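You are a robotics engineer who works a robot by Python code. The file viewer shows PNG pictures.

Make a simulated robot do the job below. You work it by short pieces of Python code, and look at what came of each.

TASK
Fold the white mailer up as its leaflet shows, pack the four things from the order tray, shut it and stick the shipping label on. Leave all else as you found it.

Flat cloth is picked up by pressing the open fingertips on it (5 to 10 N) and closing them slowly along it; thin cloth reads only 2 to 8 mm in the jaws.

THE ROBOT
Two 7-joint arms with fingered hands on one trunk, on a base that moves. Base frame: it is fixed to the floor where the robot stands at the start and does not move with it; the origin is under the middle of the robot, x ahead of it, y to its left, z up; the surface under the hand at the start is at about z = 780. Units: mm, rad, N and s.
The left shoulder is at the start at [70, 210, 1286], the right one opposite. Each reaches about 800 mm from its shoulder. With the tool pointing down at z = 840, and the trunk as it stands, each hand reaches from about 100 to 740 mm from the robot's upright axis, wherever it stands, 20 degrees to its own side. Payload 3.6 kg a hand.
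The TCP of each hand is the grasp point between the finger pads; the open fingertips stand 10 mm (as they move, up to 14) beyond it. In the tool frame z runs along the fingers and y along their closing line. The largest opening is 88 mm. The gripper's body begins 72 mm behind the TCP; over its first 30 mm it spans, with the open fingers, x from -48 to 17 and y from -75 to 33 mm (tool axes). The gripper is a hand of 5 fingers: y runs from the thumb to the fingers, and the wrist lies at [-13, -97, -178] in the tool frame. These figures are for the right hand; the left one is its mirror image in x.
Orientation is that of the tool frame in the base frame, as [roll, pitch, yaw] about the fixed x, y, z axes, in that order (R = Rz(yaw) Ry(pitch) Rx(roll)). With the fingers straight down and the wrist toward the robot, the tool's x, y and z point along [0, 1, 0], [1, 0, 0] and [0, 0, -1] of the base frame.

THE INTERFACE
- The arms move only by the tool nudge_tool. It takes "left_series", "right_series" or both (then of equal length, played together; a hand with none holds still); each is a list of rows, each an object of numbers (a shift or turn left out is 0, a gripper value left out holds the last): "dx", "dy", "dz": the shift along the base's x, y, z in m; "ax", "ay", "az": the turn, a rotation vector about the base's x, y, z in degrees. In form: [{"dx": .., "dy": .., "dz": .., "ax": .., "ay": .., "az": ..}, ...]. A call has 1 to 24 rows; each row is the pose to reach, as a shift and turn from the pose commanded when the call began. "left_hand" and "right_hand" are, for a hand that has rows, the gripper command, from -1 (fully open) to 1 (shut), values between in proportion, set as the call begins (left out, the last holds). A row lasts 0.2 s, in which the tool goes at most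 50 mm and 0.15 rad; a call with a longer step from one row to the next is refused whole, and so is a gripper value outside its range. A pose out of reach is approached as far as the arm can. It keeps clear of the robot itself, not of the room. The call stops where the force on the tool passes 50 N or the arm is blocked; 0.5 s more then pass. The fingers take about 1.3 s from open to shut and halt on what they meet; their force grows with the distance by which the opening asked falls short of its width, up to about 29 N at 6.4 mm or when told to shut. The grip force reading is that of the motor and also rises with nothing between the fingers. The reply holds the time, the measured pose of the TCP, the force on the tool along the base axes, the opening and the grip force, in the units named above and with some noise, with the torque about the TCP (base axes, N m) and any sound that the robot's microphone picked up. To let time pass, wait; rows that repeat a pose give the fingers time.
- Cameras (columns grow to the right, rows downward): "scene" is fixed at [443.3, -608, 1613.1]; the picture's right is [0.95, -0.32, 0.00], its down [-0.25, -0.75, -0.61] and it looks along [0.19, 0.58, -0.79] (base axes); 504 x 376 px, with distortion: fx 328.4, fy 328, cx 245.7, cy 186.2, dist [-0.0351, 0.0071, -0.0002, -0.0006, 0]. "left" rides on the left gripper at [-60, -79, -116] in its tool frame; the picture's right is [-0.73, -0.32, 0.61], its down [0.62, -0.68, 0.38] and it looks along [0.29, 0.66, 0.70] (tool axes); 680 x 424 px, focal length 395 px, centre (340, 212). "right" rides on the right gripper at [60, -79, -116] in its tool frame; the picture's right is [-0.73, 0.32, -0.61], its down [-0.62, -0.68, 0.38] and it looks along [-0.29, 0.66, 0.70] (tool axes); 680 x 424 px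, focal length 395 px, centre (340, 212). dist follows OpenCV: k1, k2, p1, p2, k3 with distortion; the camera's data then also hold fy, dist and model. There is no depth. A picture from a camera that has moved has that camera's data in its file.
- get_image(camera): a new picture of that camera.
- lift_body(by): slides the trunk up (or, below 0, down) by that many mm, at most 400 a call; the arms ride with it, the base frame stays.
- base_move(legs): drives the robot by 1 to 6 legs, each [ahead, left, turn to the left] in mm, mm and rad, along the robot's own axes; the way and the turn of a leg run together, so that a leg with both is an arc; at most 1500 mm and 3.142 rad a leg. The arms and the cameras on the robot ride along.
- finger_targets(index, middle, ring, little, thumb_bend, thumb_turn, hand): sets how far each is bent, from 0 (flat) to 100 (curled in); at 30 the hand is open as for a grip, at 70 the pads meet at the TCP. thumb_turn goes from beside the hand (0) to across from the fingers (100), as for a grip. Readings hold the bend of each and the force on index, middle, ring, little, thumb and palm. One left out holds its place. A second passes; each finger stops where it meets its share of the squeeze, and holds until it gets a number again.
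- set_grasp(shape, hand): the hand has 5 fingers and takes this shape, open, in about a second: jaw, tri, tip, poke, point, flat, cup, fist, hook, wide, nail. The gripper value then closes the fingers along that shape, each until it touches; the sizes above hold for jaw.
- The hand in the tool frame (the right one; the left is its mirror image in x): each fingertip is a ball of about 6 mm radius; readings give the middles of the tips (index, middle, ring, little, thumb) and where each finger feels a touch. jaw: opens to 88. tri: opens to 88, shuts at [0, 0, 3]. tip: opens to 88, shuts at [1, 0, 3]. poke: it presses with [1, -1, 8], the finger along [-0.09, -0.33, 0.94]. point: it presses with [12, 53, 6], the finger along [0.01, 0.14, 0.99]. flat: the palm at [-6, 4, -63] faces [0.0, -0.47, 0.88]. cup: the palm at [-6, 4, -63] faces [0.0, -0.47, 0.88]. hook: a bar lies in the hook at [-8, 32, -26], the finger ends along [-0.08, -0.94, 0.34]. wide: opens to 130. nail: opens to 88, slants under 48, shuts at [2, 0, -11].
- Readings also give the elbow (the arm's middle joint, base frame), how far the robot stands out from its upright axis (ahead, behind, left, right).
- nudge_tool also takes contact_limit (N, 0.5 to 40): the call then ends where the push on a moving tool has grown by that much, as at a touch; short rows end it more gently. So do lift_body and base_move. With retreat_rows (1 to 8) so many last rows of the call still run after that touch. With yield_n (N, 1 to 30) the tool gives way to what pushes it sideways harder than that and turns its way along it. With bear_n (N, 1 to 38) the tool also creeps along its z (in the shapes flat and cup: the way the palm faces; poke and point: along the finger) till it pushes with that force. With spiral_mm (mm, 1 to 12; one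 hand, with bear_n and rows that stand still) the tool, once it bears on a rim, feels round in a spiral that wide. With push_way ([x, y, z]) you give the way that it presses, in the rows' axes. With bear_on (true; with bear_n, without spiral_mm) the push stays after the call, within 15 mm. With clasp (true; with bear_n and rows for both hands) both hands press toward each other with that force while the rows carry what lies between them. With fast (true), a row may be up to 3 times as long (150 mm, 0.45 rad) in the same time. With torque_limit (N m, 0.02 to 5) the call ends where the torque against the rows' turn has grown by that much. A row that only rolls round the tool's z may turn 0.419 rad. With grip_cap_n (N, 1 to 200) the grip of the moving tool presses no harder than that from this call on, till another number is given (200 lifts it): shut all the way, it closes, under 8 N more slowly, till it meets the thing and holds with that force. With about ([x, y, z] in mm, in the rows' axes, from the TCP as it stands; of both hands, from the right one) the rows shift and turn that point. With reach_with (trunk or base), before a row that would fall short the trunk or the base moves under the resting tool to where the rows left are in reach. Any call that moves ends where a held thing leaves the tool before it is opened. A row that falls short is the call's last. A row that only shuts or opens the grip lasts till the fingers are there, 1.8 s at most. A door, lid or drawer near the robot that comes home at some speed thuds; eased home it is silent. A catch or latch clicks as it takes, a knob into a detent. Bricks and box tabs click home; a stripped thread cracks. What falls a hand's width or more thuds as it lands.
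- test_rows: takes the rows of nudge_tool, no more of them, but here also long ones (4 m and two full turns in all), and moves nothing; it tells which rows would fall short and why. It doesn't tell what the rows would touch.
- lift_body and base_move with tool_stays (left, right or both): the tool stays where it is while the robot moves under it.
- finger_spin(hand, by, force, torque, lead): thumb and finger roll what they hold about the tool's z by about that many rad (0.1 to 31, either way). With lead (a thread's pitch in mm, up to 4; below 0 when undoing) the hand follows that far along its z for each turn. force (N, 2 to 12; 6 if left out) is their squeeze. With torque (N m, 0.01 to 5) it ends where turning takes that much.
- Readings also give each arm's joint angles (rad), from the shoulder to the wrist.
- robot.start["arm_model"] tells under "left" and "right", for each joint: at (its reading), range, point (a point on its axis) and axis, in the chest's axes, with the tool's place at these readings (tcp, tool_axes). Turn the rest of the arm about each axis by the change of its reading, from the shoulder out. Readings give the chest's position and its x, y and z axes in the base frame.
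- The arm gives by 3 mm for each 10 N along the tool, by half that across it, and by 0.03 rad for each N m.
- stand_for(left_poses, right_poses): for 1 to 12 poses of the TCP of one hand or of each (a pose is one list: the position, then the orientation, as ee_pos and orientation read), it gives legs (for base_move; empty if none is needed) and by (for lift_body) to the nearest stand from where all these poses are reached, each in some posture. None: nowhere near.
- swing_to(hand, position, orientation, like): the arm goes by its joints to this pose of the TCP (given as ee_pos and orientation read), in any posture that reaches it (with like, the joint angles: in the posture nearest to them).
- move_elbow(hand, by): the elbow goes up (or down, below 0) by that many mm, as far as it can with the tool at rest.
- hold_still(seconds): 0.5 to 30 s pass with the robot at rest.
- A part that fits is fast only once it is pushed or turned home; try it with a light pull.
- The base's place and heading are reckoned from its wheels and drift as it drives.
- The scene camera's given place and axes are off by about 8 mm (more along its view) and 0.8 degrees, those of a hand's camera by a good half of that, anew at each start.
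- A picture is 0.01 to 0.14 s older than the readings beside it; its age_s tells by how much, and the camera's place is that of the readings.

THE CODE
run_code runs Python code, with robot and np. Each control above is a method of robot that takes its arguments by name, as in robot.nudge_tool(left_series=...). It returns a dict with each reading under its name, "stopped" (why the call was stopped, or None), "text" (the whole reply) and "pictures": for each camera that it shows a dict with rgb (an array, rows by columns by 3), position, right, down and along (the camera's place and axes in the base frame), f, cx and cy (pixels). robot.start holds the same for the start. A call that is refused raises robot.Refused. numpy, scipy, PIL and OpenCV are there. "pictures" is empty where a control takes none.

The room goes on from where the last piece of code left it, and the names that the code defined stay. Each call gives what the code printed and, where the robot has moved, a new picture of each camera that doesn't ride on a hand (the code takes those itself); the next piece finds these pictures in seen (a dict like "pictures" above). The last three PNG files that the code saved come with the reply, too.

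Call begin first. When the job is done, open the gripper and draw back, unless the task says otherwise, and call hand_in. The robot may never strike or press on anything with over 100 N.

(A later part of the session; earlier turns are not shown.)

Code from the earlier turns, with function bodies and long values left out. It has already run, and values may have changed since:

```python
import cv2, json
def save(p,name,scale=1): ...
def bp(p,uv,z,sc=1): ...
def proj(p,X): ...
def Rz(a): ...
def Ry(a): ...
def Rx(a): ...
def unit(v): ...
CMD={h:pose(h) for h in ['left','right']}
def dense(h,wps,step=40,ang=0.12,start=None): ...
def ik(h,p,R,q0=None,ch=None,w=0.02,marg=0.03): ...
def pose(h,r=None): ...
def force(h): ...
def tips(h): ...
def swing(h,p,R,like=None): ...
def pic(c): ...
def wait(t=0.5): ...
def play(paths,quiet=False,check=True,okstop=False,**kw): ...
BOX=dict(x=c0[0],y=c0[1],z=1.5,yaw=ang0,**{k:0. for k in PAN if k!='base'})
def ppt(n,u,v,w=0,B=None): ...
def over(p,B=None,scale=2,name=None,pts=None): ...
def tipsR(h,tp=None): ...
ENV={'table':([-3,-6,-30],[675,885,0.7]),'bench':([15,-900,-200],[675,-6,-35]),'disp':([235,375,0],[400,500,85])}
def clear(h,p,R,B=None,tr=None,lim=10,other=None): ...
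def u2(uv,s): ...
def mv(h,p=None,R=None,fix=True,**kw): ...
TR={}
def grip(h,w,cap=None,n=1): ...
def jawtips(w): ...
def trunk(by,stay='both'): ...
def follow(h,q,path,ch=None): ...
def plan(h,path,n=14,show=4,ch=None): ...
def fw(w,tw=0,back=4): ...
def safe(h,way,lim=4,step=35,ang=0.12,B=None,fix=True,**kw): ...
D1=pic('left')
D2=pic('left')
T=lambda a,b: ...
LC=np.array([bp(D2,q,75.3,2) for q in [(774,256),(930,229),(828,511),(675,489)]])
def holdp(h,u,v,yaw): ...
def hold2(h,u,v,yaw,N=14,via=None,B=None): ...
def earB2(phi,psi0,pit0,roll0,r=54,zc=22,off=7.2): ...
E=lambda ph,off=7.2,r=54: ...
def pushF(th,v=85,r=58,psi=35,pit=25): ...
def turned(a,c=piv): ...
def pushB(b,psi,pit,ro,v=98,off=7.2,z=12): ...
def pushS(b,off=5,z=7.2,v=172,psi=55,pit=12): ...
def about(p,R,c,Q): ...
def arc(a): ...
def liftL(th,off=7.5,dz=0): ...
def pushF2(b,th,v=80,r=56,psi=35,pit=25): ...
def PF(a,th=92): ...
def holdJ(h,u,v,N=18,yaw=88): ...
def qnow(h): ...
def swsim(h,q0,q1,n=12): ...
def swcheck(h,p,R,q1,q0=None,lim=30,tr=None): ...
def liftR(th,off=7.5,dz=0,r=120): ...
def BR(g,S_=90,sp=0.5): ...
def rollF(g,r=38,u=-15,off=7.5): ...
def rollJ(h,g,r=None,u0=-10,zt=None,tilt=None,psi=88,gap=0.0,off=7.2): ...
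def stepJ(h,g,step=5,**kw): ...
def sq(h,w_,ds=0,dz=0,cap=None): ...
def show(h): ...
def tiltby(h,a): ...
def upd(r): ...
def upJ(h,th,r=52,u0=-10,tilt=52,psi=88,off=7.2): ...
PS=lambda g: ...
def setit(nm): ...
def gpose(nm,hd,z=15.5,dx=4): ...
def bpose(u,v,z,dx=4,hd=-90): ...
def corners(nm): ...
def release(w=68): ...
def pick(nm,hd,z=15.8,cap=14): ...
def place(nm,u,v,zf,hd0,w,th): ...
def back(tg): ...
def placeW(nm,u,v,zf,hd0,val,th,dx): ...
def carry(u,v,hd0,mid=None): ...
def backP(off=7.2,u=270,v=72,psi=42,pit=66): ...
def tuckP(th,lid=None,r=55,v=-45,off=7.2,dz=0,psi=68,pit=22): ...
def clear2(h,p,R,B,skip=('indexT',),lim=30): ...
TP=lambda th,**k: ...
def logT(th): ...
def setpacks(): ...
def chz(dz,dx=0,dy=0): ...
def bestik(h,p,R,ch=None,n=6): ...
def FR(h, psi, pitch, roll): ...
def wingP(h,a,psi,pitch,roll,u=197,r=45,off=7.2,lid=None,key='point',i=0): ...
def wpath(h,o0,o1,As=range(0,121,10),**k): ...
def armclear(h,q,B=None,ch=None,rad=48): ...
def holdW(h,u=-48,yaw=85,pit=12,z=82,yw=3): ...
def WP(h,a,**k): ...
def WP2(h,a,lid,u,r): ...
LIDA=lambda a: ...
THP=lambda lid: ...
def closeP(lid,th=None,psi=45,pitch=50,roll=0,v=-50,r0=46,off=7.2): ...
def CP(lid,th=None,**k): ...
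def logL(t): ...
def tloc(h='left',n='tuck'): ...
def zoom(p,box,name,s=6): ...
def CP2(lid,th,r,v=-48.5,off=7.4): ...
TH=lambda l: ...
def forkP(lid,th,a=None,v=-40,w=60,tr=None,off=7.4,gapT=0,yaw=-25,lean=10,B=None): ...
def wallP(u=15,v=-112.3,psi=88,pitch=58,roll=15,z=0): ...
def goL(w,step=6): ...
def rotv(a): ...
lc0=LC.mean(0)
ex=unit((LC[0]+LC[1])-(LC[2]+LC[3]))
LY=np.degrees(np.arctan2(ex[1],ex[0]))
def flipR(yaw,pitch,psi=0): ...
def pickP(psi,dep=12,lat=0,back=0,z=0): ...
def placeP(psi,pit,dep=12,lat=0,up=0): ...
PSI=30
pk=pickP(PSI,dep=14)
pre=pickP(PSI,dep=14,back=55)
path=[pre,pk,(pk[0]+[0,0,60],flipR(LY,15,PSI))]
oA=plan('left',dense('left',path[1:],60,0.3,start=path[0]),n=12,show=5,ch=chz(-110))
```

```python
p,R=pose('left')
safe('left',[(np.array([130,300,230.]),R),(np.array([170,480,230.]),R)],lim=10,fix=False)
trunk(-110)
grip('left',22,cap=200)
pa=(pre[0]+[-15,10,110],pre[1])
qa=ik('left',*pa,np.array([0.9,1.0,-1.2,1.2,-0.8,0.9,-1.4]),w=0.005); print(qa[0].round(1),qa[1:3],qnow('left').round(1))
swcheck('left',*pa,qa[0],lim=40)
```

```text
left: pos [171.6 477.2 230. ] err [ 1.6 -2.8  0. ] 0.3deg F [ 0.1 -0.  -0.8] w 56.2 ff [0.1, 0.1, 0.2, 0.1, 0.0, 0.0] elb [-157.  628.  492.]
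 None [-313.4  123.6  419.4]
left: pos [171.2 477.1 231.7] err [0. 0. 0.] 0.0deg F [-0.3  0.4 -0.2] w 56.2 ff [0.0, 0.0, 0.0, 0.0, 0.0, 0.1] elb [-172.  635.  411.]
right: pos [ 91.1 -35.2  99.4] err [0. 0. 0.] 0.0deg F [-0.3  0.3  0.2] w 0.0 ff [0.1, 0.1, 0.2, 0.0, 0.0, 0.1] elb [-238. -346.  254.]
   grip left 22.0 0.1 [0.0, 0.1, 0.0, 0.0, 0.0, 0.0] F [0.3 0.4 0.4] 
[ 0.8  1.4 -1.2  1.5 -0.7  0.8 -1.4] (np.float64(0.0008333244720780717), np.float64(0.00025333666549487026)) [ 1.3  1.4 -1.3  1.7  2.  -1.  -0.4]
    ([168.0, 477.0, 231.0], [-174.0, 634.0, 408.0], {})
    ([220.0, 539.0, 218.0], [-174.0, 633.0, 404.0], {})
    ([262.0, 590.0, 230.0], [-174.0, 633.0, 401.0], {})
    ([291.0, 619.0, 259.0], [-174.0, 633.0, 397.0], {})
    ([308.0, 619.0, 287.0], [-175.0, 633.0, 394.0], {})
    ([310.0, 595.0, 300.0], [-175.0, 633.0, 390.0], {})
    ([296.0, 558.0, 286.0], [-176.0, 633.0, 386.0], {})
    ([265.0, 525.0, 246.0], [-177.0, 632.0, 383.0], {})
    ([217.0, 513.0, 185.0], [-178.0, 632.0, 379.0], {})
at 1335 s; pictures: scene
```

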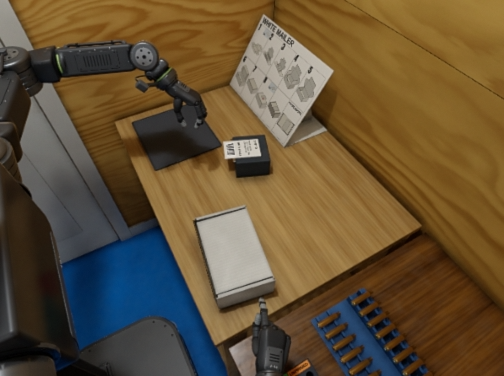

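```python
swing('left',*pa,like=qa[0])
safe('left',[pre],lim=8); print(qnow('left').round(1))
pl=pic('left'); over(pl,None,2,'l.png',pts=LC)
ps=pic('scene'); over(ps,None,3,'s.png',pts=LC)
```

```text
None [0.951, 1.438, -1.29, 1.496, -0.632, 0.794, -1.415]
left: pos [216.6 512.5 184.1] err [-0.3 -0.2 -1.2] 0.3deg F [-0.5  0.1  0.4] w 22.1 ff [0.1, 0.1, 0.0, 0.0, 0.1, 0.0] elb [-179.  633.  381.]
left: pos [231.1 502.4  75.4] err [0. 0. 0.] 0.0deg F [-1.   0.5  0.6] w 22.1 ff [0.1, 0.1, 0.0, 0.0, 0.1, 0.1] elb [-138.  613.  324.]
[ 0.8  1.2 -1.3  1.2 -0.5  0.7 -1.7]
at 1340 s; pictures: scene, l.png, s.png
```

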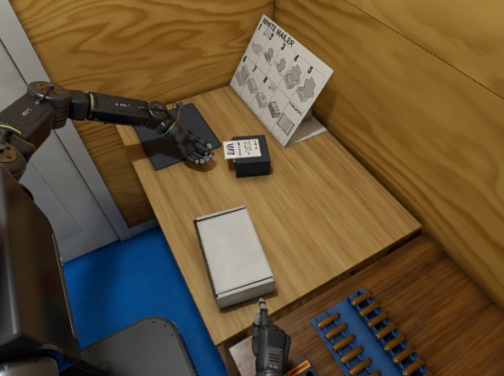

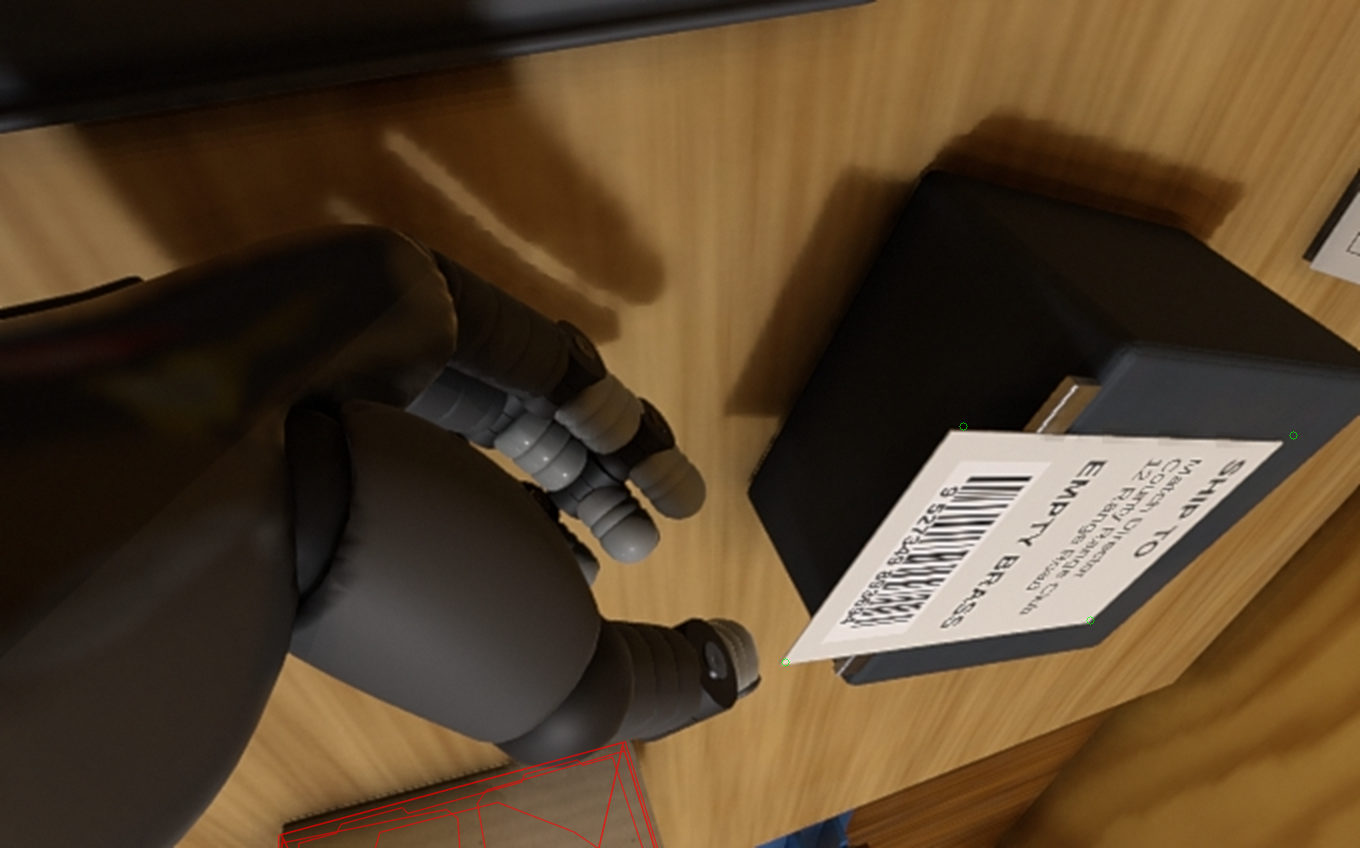

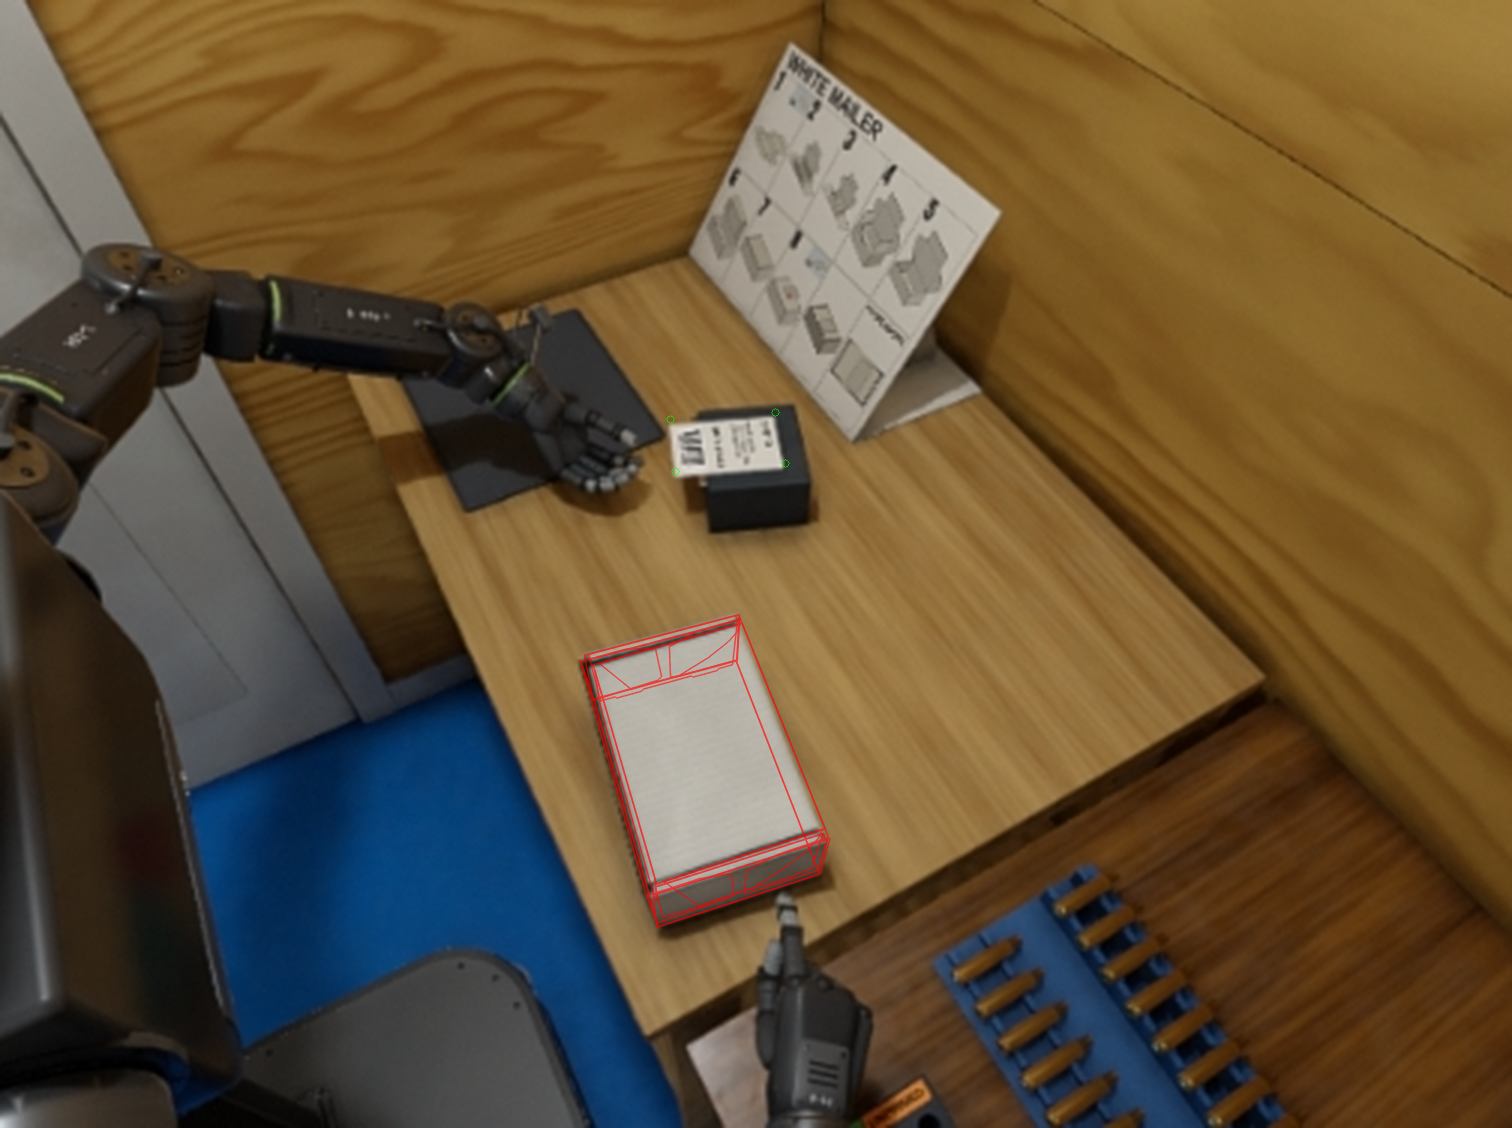

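```python
from scipy.optimize import least_squares
def quad(p,guess,thr=None):
    # subpixel corners of the bright label from edge fits
    g=cv2.cvtColor(p['rgb'],cv2.COLOR_RGB2GRAY).astype(np.float32); G=np.array(guess,float); c=G.mean(0); Ls=[]
    from scipy.ndimage import map_coordinates
    for a,b in zip(G,np.roll(G,-1,0)):
        d=unit(b-a); n=np.array([d[1],-d[0]]); n*=np.sign(n@((a+b)/2-c)); pts=[]
        for s in np.linspace(.12,.88,25):
            o=a+(b-a)*s; t=np.linspace(-4,4,33); v=map_coordinates(g,(o[None]+t[:,None]*n)[:,::-1].T,order=1); gr=-np.gradient(v); i=gr.argmax()
            if gr[i]>2: w=np.clip(gr-gr[i]*.5,0,None); pts.append(o+n*(t@w)/w.sum())
        vx,vy,x0,y0=cv2.fitLine(np.float32(pts),cv2.DIST_HUBER,0,.01,.01).ravel(); Ls.append(np.cross([x0,y0,1],[x0+vx,y0+vy,1]))
    C_=np.array([np.cross(Ls[i-1],Ls[i]) for i in range(4)]); return C_[:,:2]/C_[:,2:]
LA=pl; qA=quad(LA,[u2(q,2) for q in [(1283,441),(1088,620),(783,663),(951,431)]])
qD=quad(D2,[u2(q,2) for q in [(774,256),(929,229),(828,512),(675,490)]])
mv('left',pre[0]+[5,-25,75],flipR(LY,20,PSI-12))
LB=pic('left'); over(LB,None,2,'l.png',pts=LC)
```

```text
left: pos [236.2 477.4 151.1] err [-0.7 -0.3  0.8] 0.4deg F [-0.6 -0.3 -1.3] w 22.1 ff [0.1, 0.0, 0.0, 0.1, 0.1, 0.0] elb [-146.  626.  378.]
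at 1341 s; pictures: scene, l.png
```

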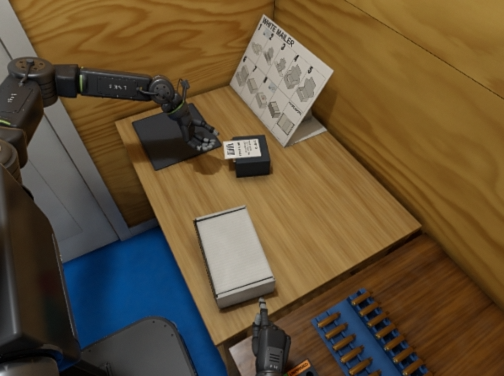

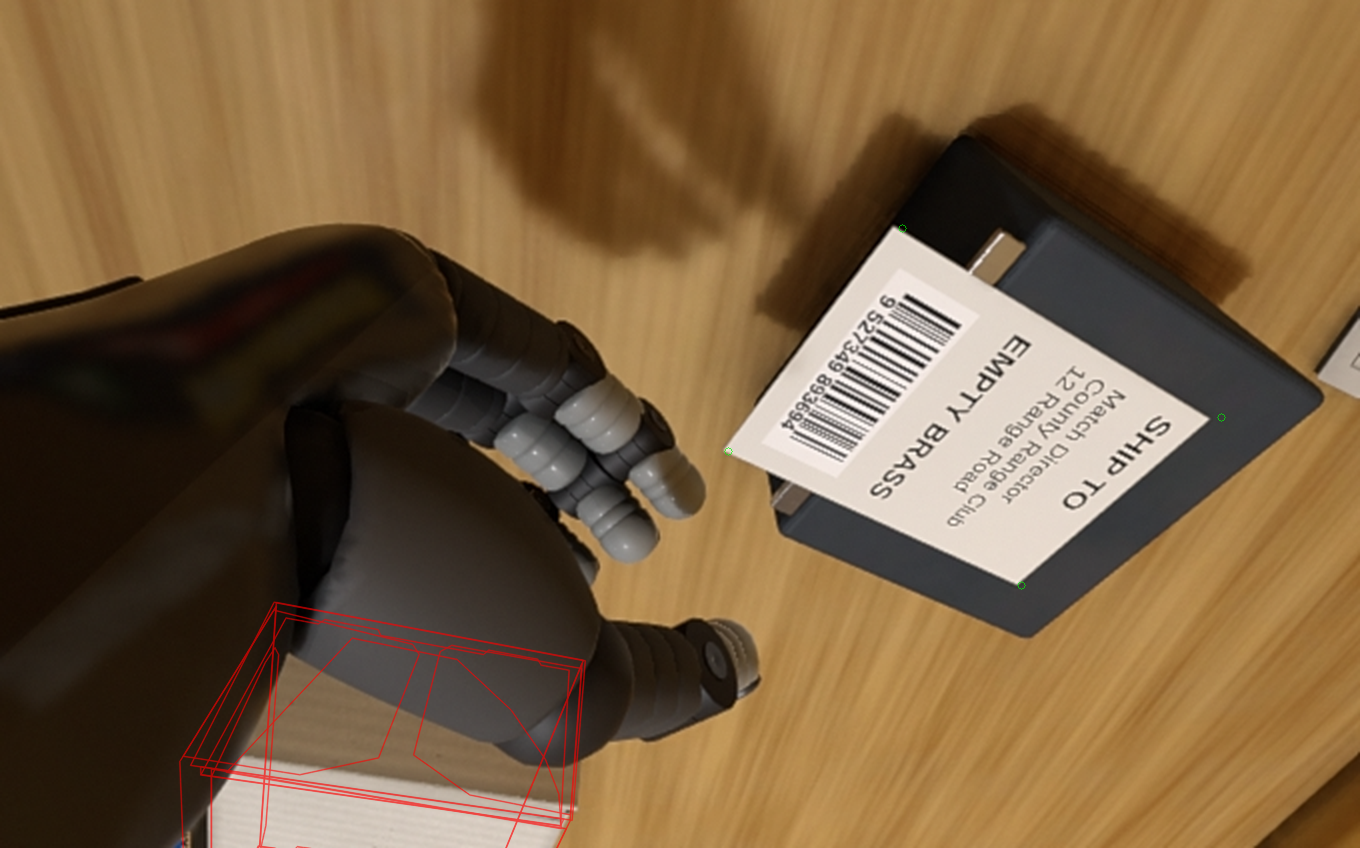

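```python
qB=quad(LB,[u2(q,2) for q in [(1211,417),(1019,584),(726,452),(895,226)]])
def rect(x):
    return np.array([[a*x[4]/2,b*x[5]/2,0] for a,b in [(1,1),(1,-1),(-1,-1),(-1,1)]])@Rz(x[3]).T+x[:3]
for obs in ([(LA,qA),(LB,qB)],[(LA,qA),(LB,qB),(D2,qD)]):
    s=least_squares(lambda x:np.concatenate([(proj(p,rect(x))-q).ravel() for p,q in obs]),[324.6,463.6,75.3,-22,114,77]); print(s.x.round(1),np.abs(s.fun).max().round(1))
    if len(obs)==2: LX=s.x
for p,q in [(LA,qA),(LB,qB),(D2,qD)]:
    s=least_squares(lambda x:(proj(p,rect(np.r_[x,LX[4:]]))-q).ravel(),LX[:4]); print(s.x.round(1),np.abs(s.fun).max().round(1))
print([ (Rz(LX[3]).T@(bp(LB,q,LX[2]-2,2)-LX[:3])).round(1) for q in [(1003,230),(1025,246),(775,505)]])
```

```text
[321.9 464.   75.8 -22.3 114.6  75.9] 0.6
[322.4 463.5  75.6 -22.3 114.8  76.1] 2.3
[321.6 464.3  75.9 -22.2] 0.4
[322.1 463.7  75.4 -22.4] 0.4
[323.2 463.1  76.7 -22.4] 0.5
[array([-32.1,  49.9,  -2. ]), array([-24.5,  49.6,  -2. ]), array([-31.1, -49. ,  -2. ])]
at 1341 s; pictures: none, as the robot has not moved
```

```python
lc0=np.array([321.9,464.0,75.5]); LY=-22.3; LC=rect(np.r_[lc0,LY,114.6,76])
ENV['label']=([-57.3,-38,-0.5],[57.3,38,0.5],Rz(LY),lc0); ENV['bar']=([-32.5,-50,-8],[-24,50,-1],Rz(LY),lc0)
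print(tipsR('left'))
pk=pickP(PSI,dep=12)
safe('left',[pickP(PSI,dep=12,back=35)],lim=4); safe('left',[pk],lim=2,step=10)
print(((tips('left')-lc0)@Rz(LY)).round(1)); print(clear('left',*pose('left'),lim=12))
pl=pic('left'); over(pl,None,2,'l.png',pts=LC)
```

```text
[[  4.7  16.5   2.8]
 [ -8.4  16.7   3.6]
 [-23.5  17.3   0.3]
 [-35.9  19.1 -10.6]
 [  0.2 -18.1   2.7]]
left: pos [245.  496.3  75.2] err [0. 0. 0.] 0.0deg F [0.5 0.5 0.8] w 22.1 ff [0.0, 0.1, 0.0, 0.0, 0.1, 0.0] elb [-127.  600.  320.]
left: pos [278.9 483.5  75.7] err [0. 0. 0.] 0.0deg F [-0.6 -0.1 -0.6] w 22.1 ff [0.0, 0.1, 0.0, 0.0, 0.1, 0.0] elb [-102.  587.  310.]
[[-42.4   4.4 -16.3]
 [-48.2  -7.3 -16.5]
 [-58.6 -18.8 -17.2]
 [-74.3 -24.1 -19. ]
 [-44.9   0.5  18.3]]
{'label': ('indexT', 9.6), 'bar': ('indexT', 6.7)}
at 1345 s; pictures: scene, l.png
```

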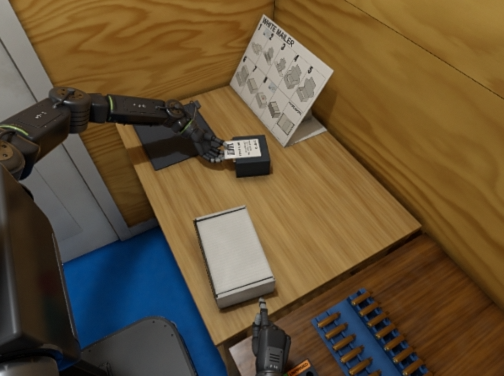

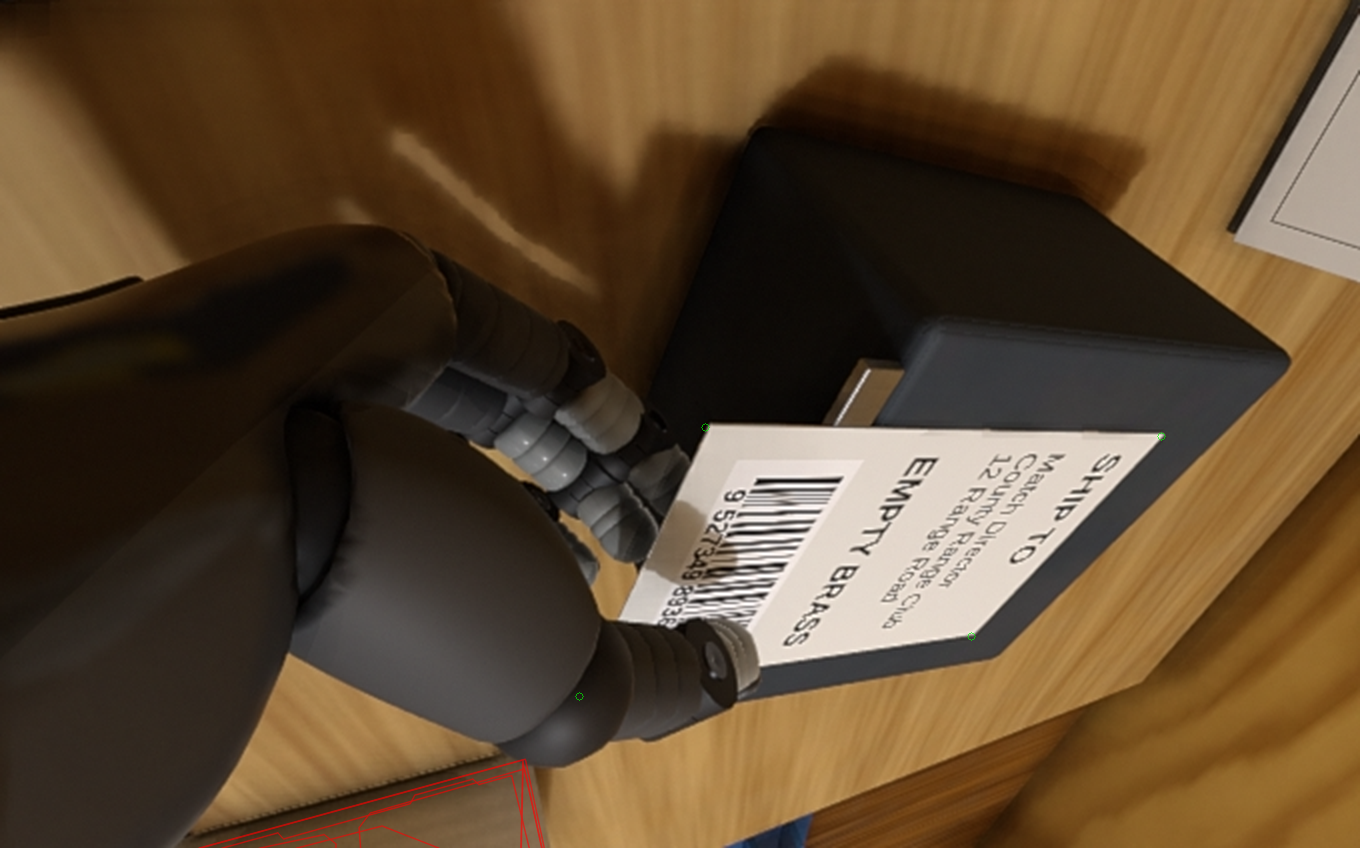

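```python
grip('left',0,cap=7,n=3); wait(1); show('left')
print(((tips('left')-lc0)@Rz(LY)).round(1))
pl=pic('left'); over(pl,None,2,'l.png',pts=LC)
```

```text
grip left 0.0 6.8 [2.1, 3.3, 1.3, 0.0, 6.5, 0.0] F [-0.5 -0.   0.1] 
0.0 7.1 ff [2.2, 3.9, 0.6, 0.1, 6.7, 0.1] F [ 0.1  0.8 -0.2] idx [ 89. 344.  69.] mid [ 82. 333.  69.] th [ 87. 340.  78.] 
[[-43.2   4.7  -4.4]
 [-48.   -7.6  -4. ]
 [-58.3 -18.1  -1.1]
 [-74.1 -24.2  -1.2]
 [-44.3   0.6   4.2]]
at 1348 s; pictures: scene, l.png
```

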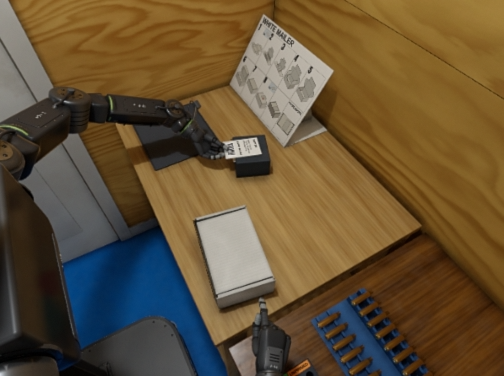

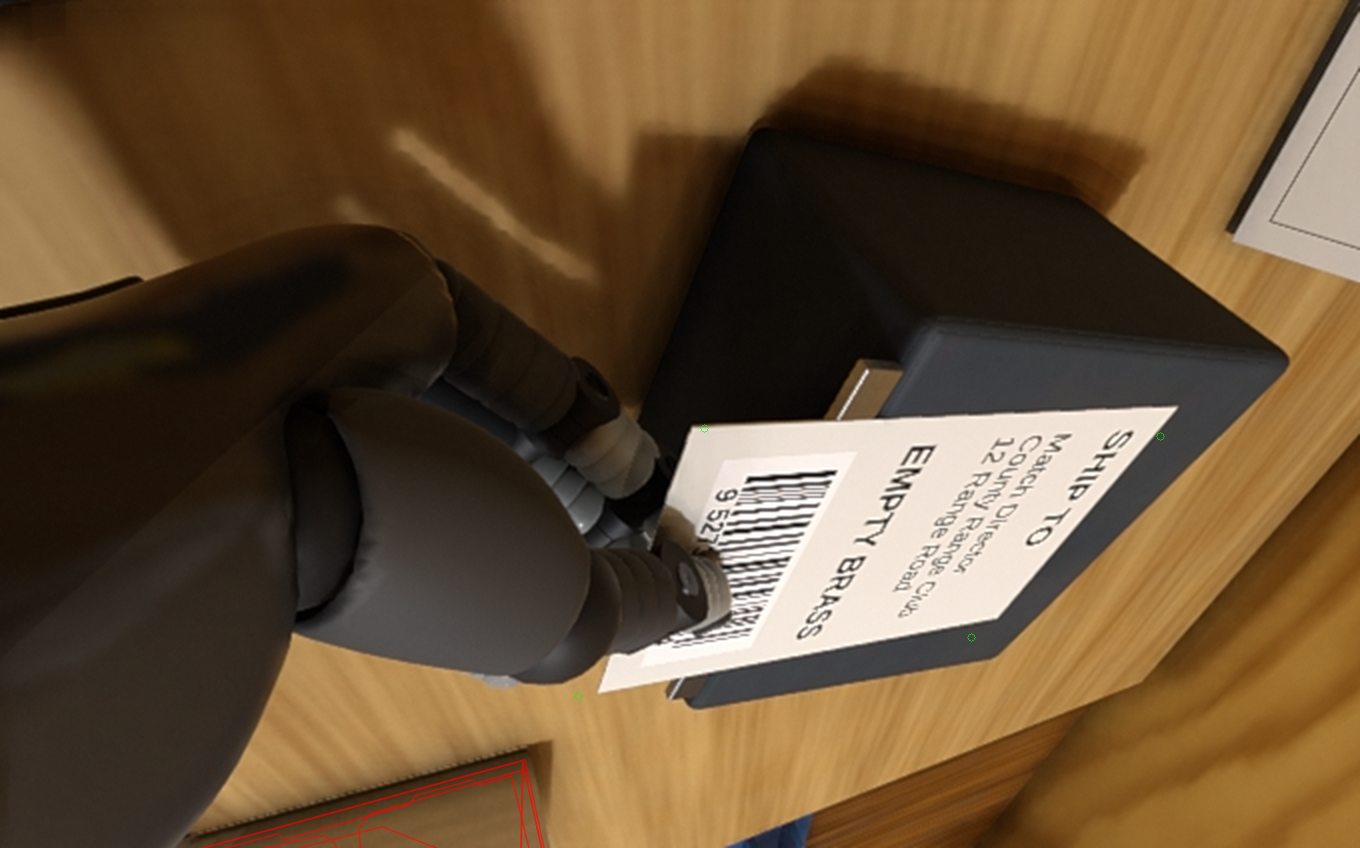

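```python
CMD['left']=pose('left'); p,R=CMD['left']; RL=Rz(LY); fe=lc0+RL@[57,0,0]
for a in (2,4,7,11,16):
    w=about(p,R,fe,RL@Ry(a)@RL.T); w=(w[0]+[0,0,a*0.5],w[1]); r=play({'left':dense('left',[w],4)},okstop=True); logL(a)
    if r['stopped'] or np.linalg.norm(force('left'))>6: break
pl=pic('left'); over(pl,None,2,'l.png',pts=LC)
ps=pic('scene'); zoom(ps,(170,100,320,200),'z1.png',7)
```

```text
2 L [2.9, 3.4, 0.1, 0.0, 6.5] [ 0.  -0.6 -0.3] R [0.1, 0.0, 0.1, 0.1, 0.0] [-0.4  0.1 -1.2]
4 L [2.7, 3.9, 0.1, 0.1, 6.8] [ 0.7  0.3 -0.1] R [0.1, 0.1, 0.0, 0.0, 0.0] [-1.  -0.3 -0.9]
7 L [3.0, 3.6, 0.1, 0.1, 6.8] [ 0.2 -0.2  0.1] R [0.1, 0.1, 0.0, 0.0, 0.1] [ 0.3  0.2 -0.2]
11 L [3.2, 3.6, 0.1, 0.0, 6.9] [-0.5  0.4  0.6] R [0.1, 0.0, 0.1, 0.1, 0.0] [-0.8 -0.2 -0.2]
16 L [3.3, 3.2, 0.0, 0.0, 6.5] [-0.1 -0.1  1. ] R [0.0, 0.0, 0.0, 0.0, 0.0] [-0.   0.1  0.7]
at 1352 s; pictures: scene, l.png, z1.png
```

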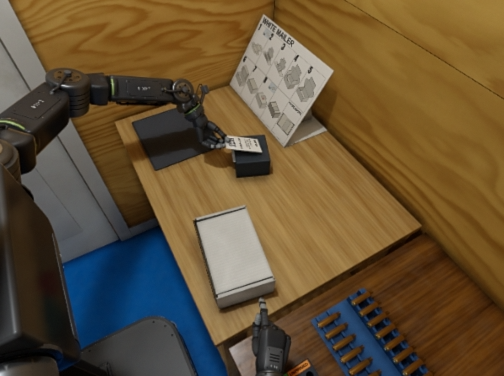

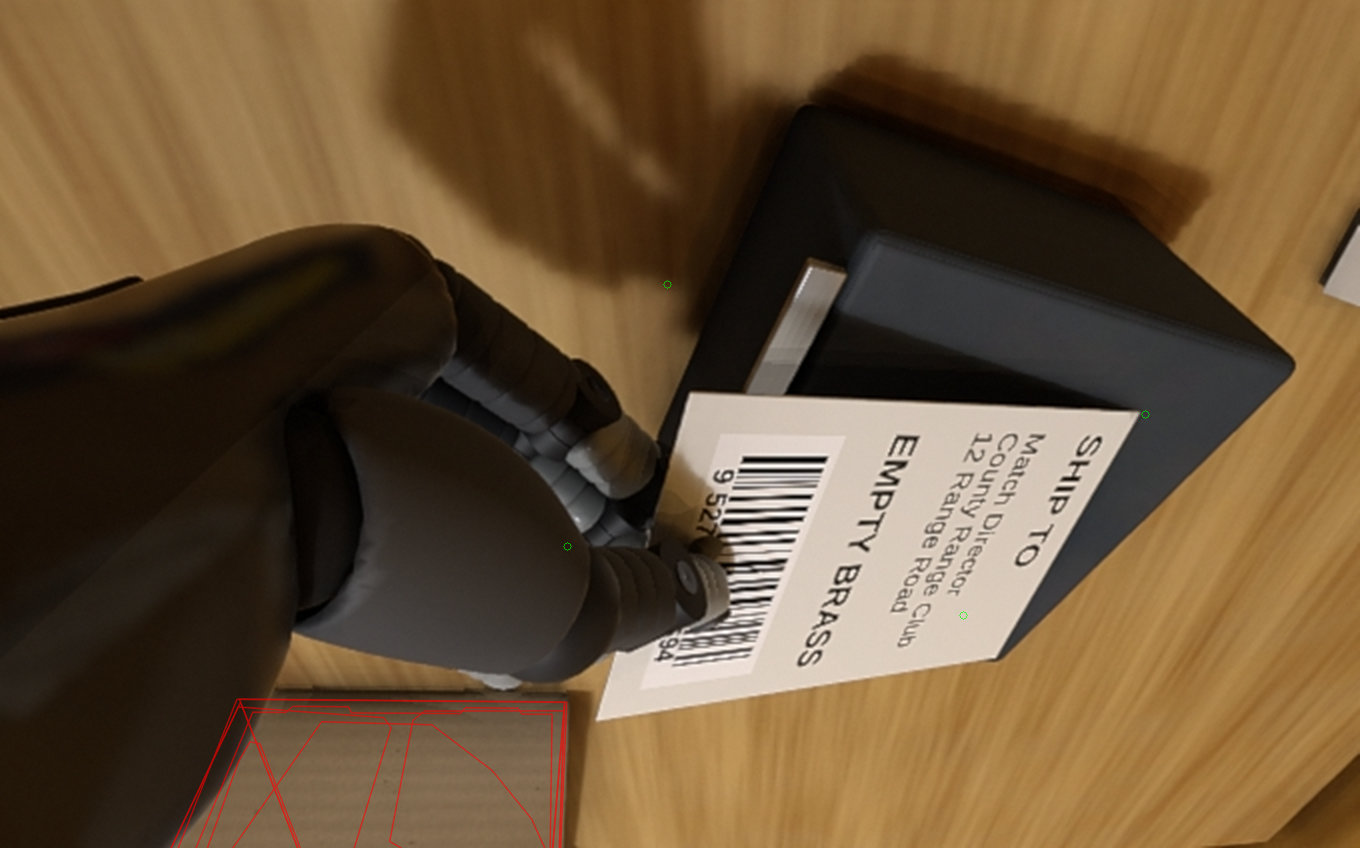

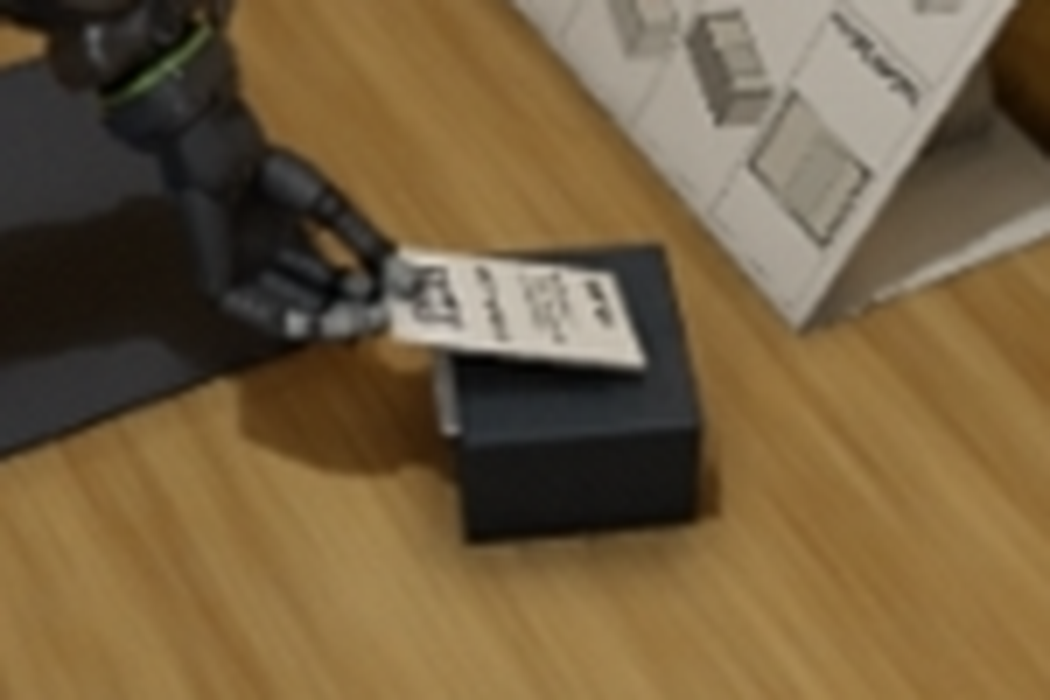

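```python
p,R=pose('left')
for dz in (8,16,28,45):
    r=play({'left':dense('left',[(p+[0,0,dz],R)],5)},okstop=True); logL(dz)
wait(1)
pl=pic('left'); save(pl,'l.png',2)
ps=pic('scene'); zoom(ps,(170,100,320,200),'z1.png',7)
```

```text
8 L [3.4, 3.1, 0.1, 0.0, 6.4] [ 0.3  0.  -1.3] R [0.1, 0.1, 0.0, 0.0, 0.0] [ 0.1  0.2 -0.4]
16 L [3.3, 3.1, 0.0, 0.0, 6.5] [-1.2 -0.6  0.6] R [0.0, 0.0, 0.1, 0.0, 0.0] [-0.6  0.6  1.1]
28 L [3.4, 3.2, 0.0, 0.0, 6.4] [ 0.  -1.2 -0.5] R [0.0, 0.1, 0.0, 0.0, 0.1] [-0.2 -0.4 -0.6]
45 L [3.5, 3.2, 0.1, 0.0, 6.5] [ 0.7  0.1 -0.2] R [0.1, 0.0, 0.1, 0.0, 0.1] [ 0.2 -0.2  0. ]
at 1357 s; pictures: scene, l.png, z1.png
```

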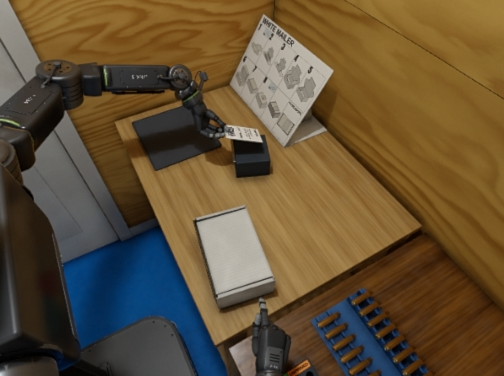

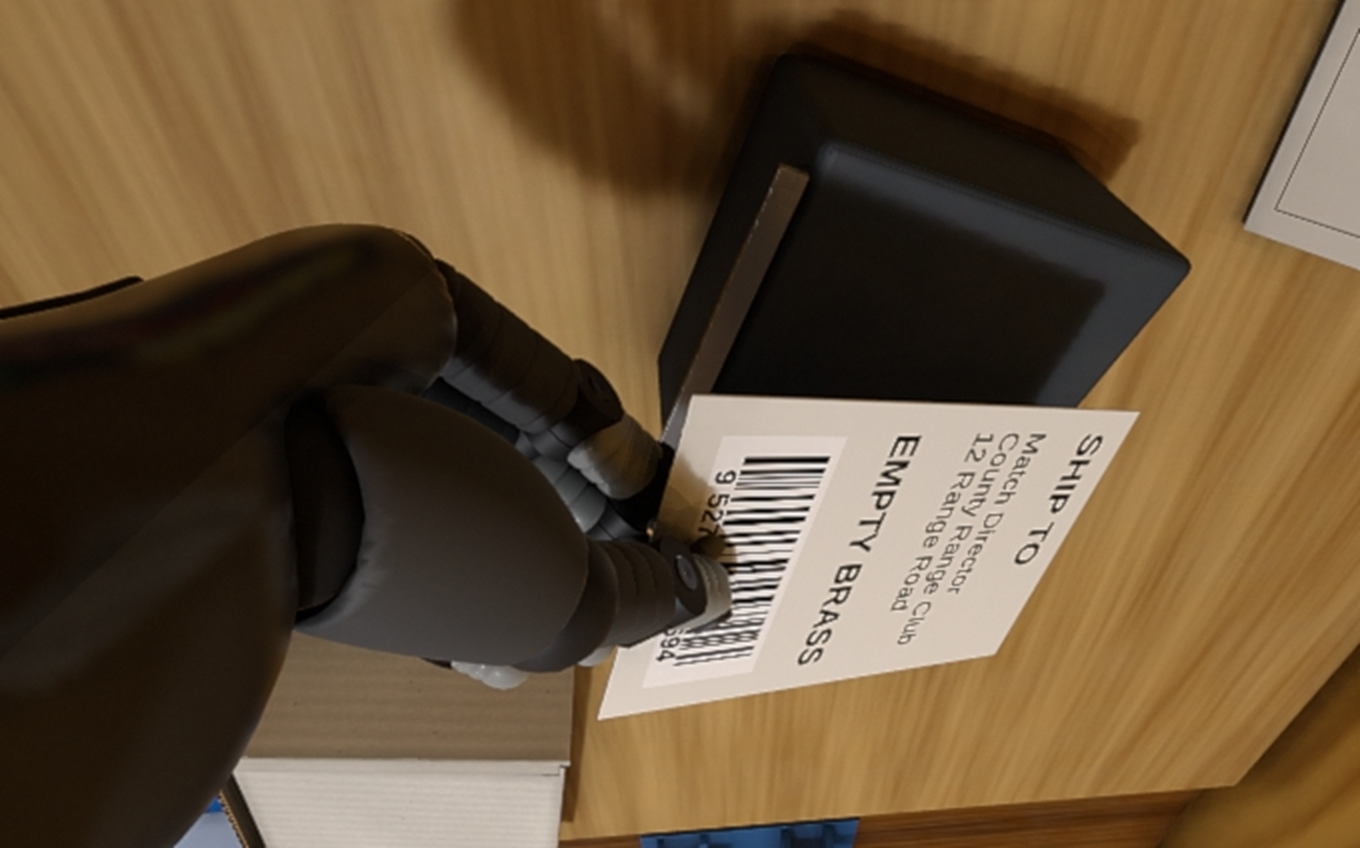

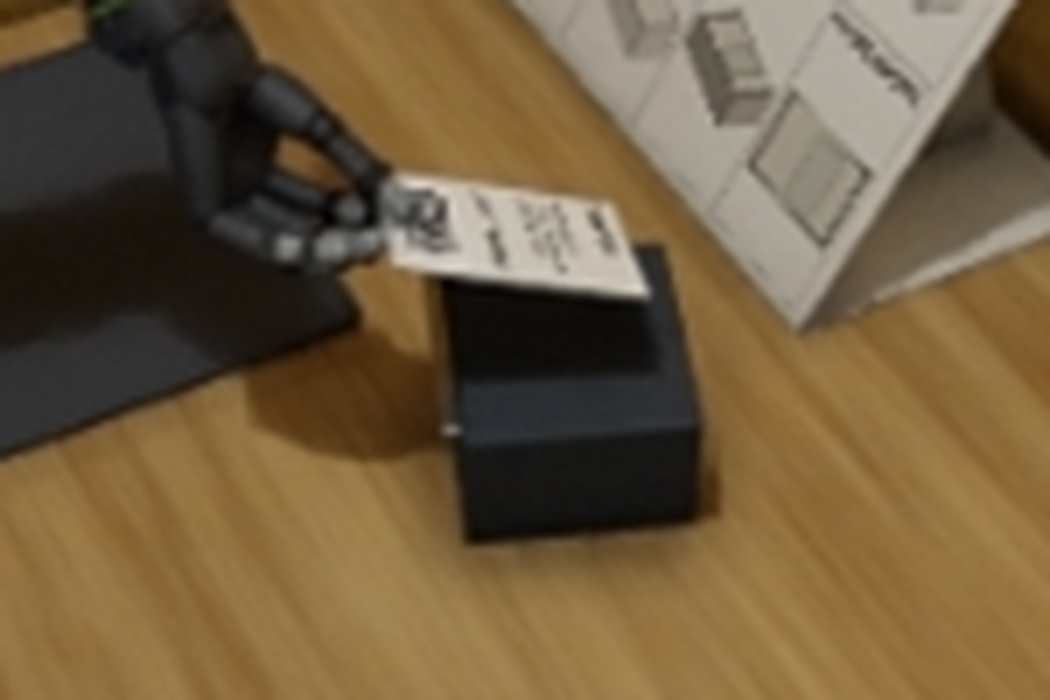

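```python
LK=np.array([[57.3,38,0],[57.3,-38,0],[-57.3,-38,0],[-57.3,38,0]])
def labpose(p,guess2x,x0):
    q=quad(p,[u2(g,2) for g in guess2x])
    s=least_squares(lambda x:(proj(p,LK@(Rz(x[3])@Ry(x[4])@Rx(x[5])).T+x[:3])-q).ravel(),x0); print('label',s.x.round(1),np.abs(s.fun).max().round(2))
    return s.x[:3],Rz(s.x[3])@Ry(s.x[4])@Rx(s.x[5]),q
c_,Rl,qH=labpose(pl,[(1139,412),(996,654),(597,720),(692,394)],[322,464,140,-20,16,0])
p,R=pose('left'); LT=(R.T@(c_-p),R.T@Rl); print('tips in label',((tips('left')-c_)@Rl).round(1))
def layP(pit,up=0,du=0,dv=0,dyaw=0,zl=80):
    Rl=Rz(BOX['yaw']+dyaw)@Ry(pit); far=ppt('base',58+du,-20+dv); far[2]=zl+up
    c=far-Rl@[57.3,0,0]; R=Rl@LT[1].T; return c-R@LT[0],R
for pit in (12,15,18,21): print(pit,layP(pit)[0].round(),clear('left',*layP(pit),lim=12))
for dz in (0,60,110,160):
    q1=ik('left',p,R,qnow('left'),chz(dz))
    m2,Q=follow('left',q1[0],dense('left',[(np.array([170,340,190.]),layP(18)[1]),layP(18,up=50),layP(18)],30,0.2,start=(p,R)),chz(dz)); print(dz,round(q1[1],1),round(m2,2),Q[-1].round(1))
```

```text
label [323.2 463.1 141.1 -21.4  16.6 -10.7] 0.17
tips in label [[-43.3   5.3  -1.4]
 [-49.6  -8.1  -2.7]
 [-60.6 -17.9  -1. ]
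 [-75.3 -23.7  -3.3]
 [-45.3  -0.6   6.6]]
12 [ 85. 154. 105.] {'F': ('middle1', -2.4), 'lid': ('middle2', 2.5), 'tuck': ('middle2', 2.5)}
15 [ 86. 153. 110.] {'F': ('middle1', 4.2), 'lid': ('middle1', 8.2), 'tuck': ('middle1', 8.2)}
18 [ 88. 153. 115.] {'F': ('middle1', 11.1)}
21 [ 90. 153. 121.] {}
0 0.0 0.09 [ 1.1  0.8 -1.7  2.3 -2.6  1.2  1. ]
60 0.0 0.14 [ 1.   0.7 -1.7  2.2 -2.7  1.1  1. ]
110 0.0 0.04 [ 0.8  0.7 -1.7  2.1 -2.8  1.   0.9]
160 0.0 0.03 [ 0.3  0.6 -1.1  1.9 -2.8  1.   0.4]
at 1357 s; pictures: none, as the robot has not moved
```

```python
trunk(60); show('left')
p,R=pose('left')
way=[(p+[-30,-30,25],R),(np.array([170,340,185.]),layP(18)[1]),layP(18,up=40)]
safe('left',way,lim=10,step=25,ang=0.08); show('left'); print(qnow('left').round(1))
def labW():
    p,R=pose('left'); return LK@(R@LT[1]).T+R@LT[0]+p
def tgt(z=80):
    T_=LK+[0.7,-20,0]; T_=T_@Rz(BOX['yaw']).T+[BOX['x'],BOX['y'],z]; return T_
pl=pic('left'); over(pl,None,2,'l.png',pts=np.r_[labW(),tgt()])
pr=pic('right'); over(pr,None,2,'r.png',pts=np.r_[labW(),tgt()])
```

```text
None [-311.5  125.   471.7]
left: pos [280.5 481.3 156.2] err [0. 0. 0.] 0.0deg F [-0.1 -0.8 -0.2] w 0.0 ff [3.6, 3.2, 0.1, 0.1, 6.7, 0.1] elb [-79. 586. 406.]
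right: pos [ 91.7 -34.8  98.4] err [0. 0. 0.] 0.0deg F [ 0.7 -0.1  0.4] w 0.0 ff [0.1, 0.0, 0.1, 0.1, 0.0, 0.1] elb [-247. -316.  268.]
0.0 7.5 ff [3.6, 3.2, 0.1, 0.1, 6.7, 0.1] F [ 0.  -0.8 -0.2] idx [ 90. 342. 148.] mid [ 82. 330. 151.] th [ 90. 338. 157.] 
left: pos [ 86.4 152.9 155.5] err [-1.4 -0.2  0. ] 0.4deg F [-0.6 -0.5 -0.4] w 0.0 ff [3.5, 2.8, 0.1, 0.0, 6.4, 0.0] elb [-26. 522. 357.]
0.0 7.4 ff [3.5, 2.8, 0.1, 0.0, 6.4, 0.0] F [-0.5 -0.6 -0.4] idx [-40. -15. 148.] mid [-46. -29. 148.] th [-39. -21. 156.] 
[ 1.1  0.8 -1.7  2.3 -2.6  1.1  1. ]
at 1364 s; pictures: scene, l.png, r.png
```

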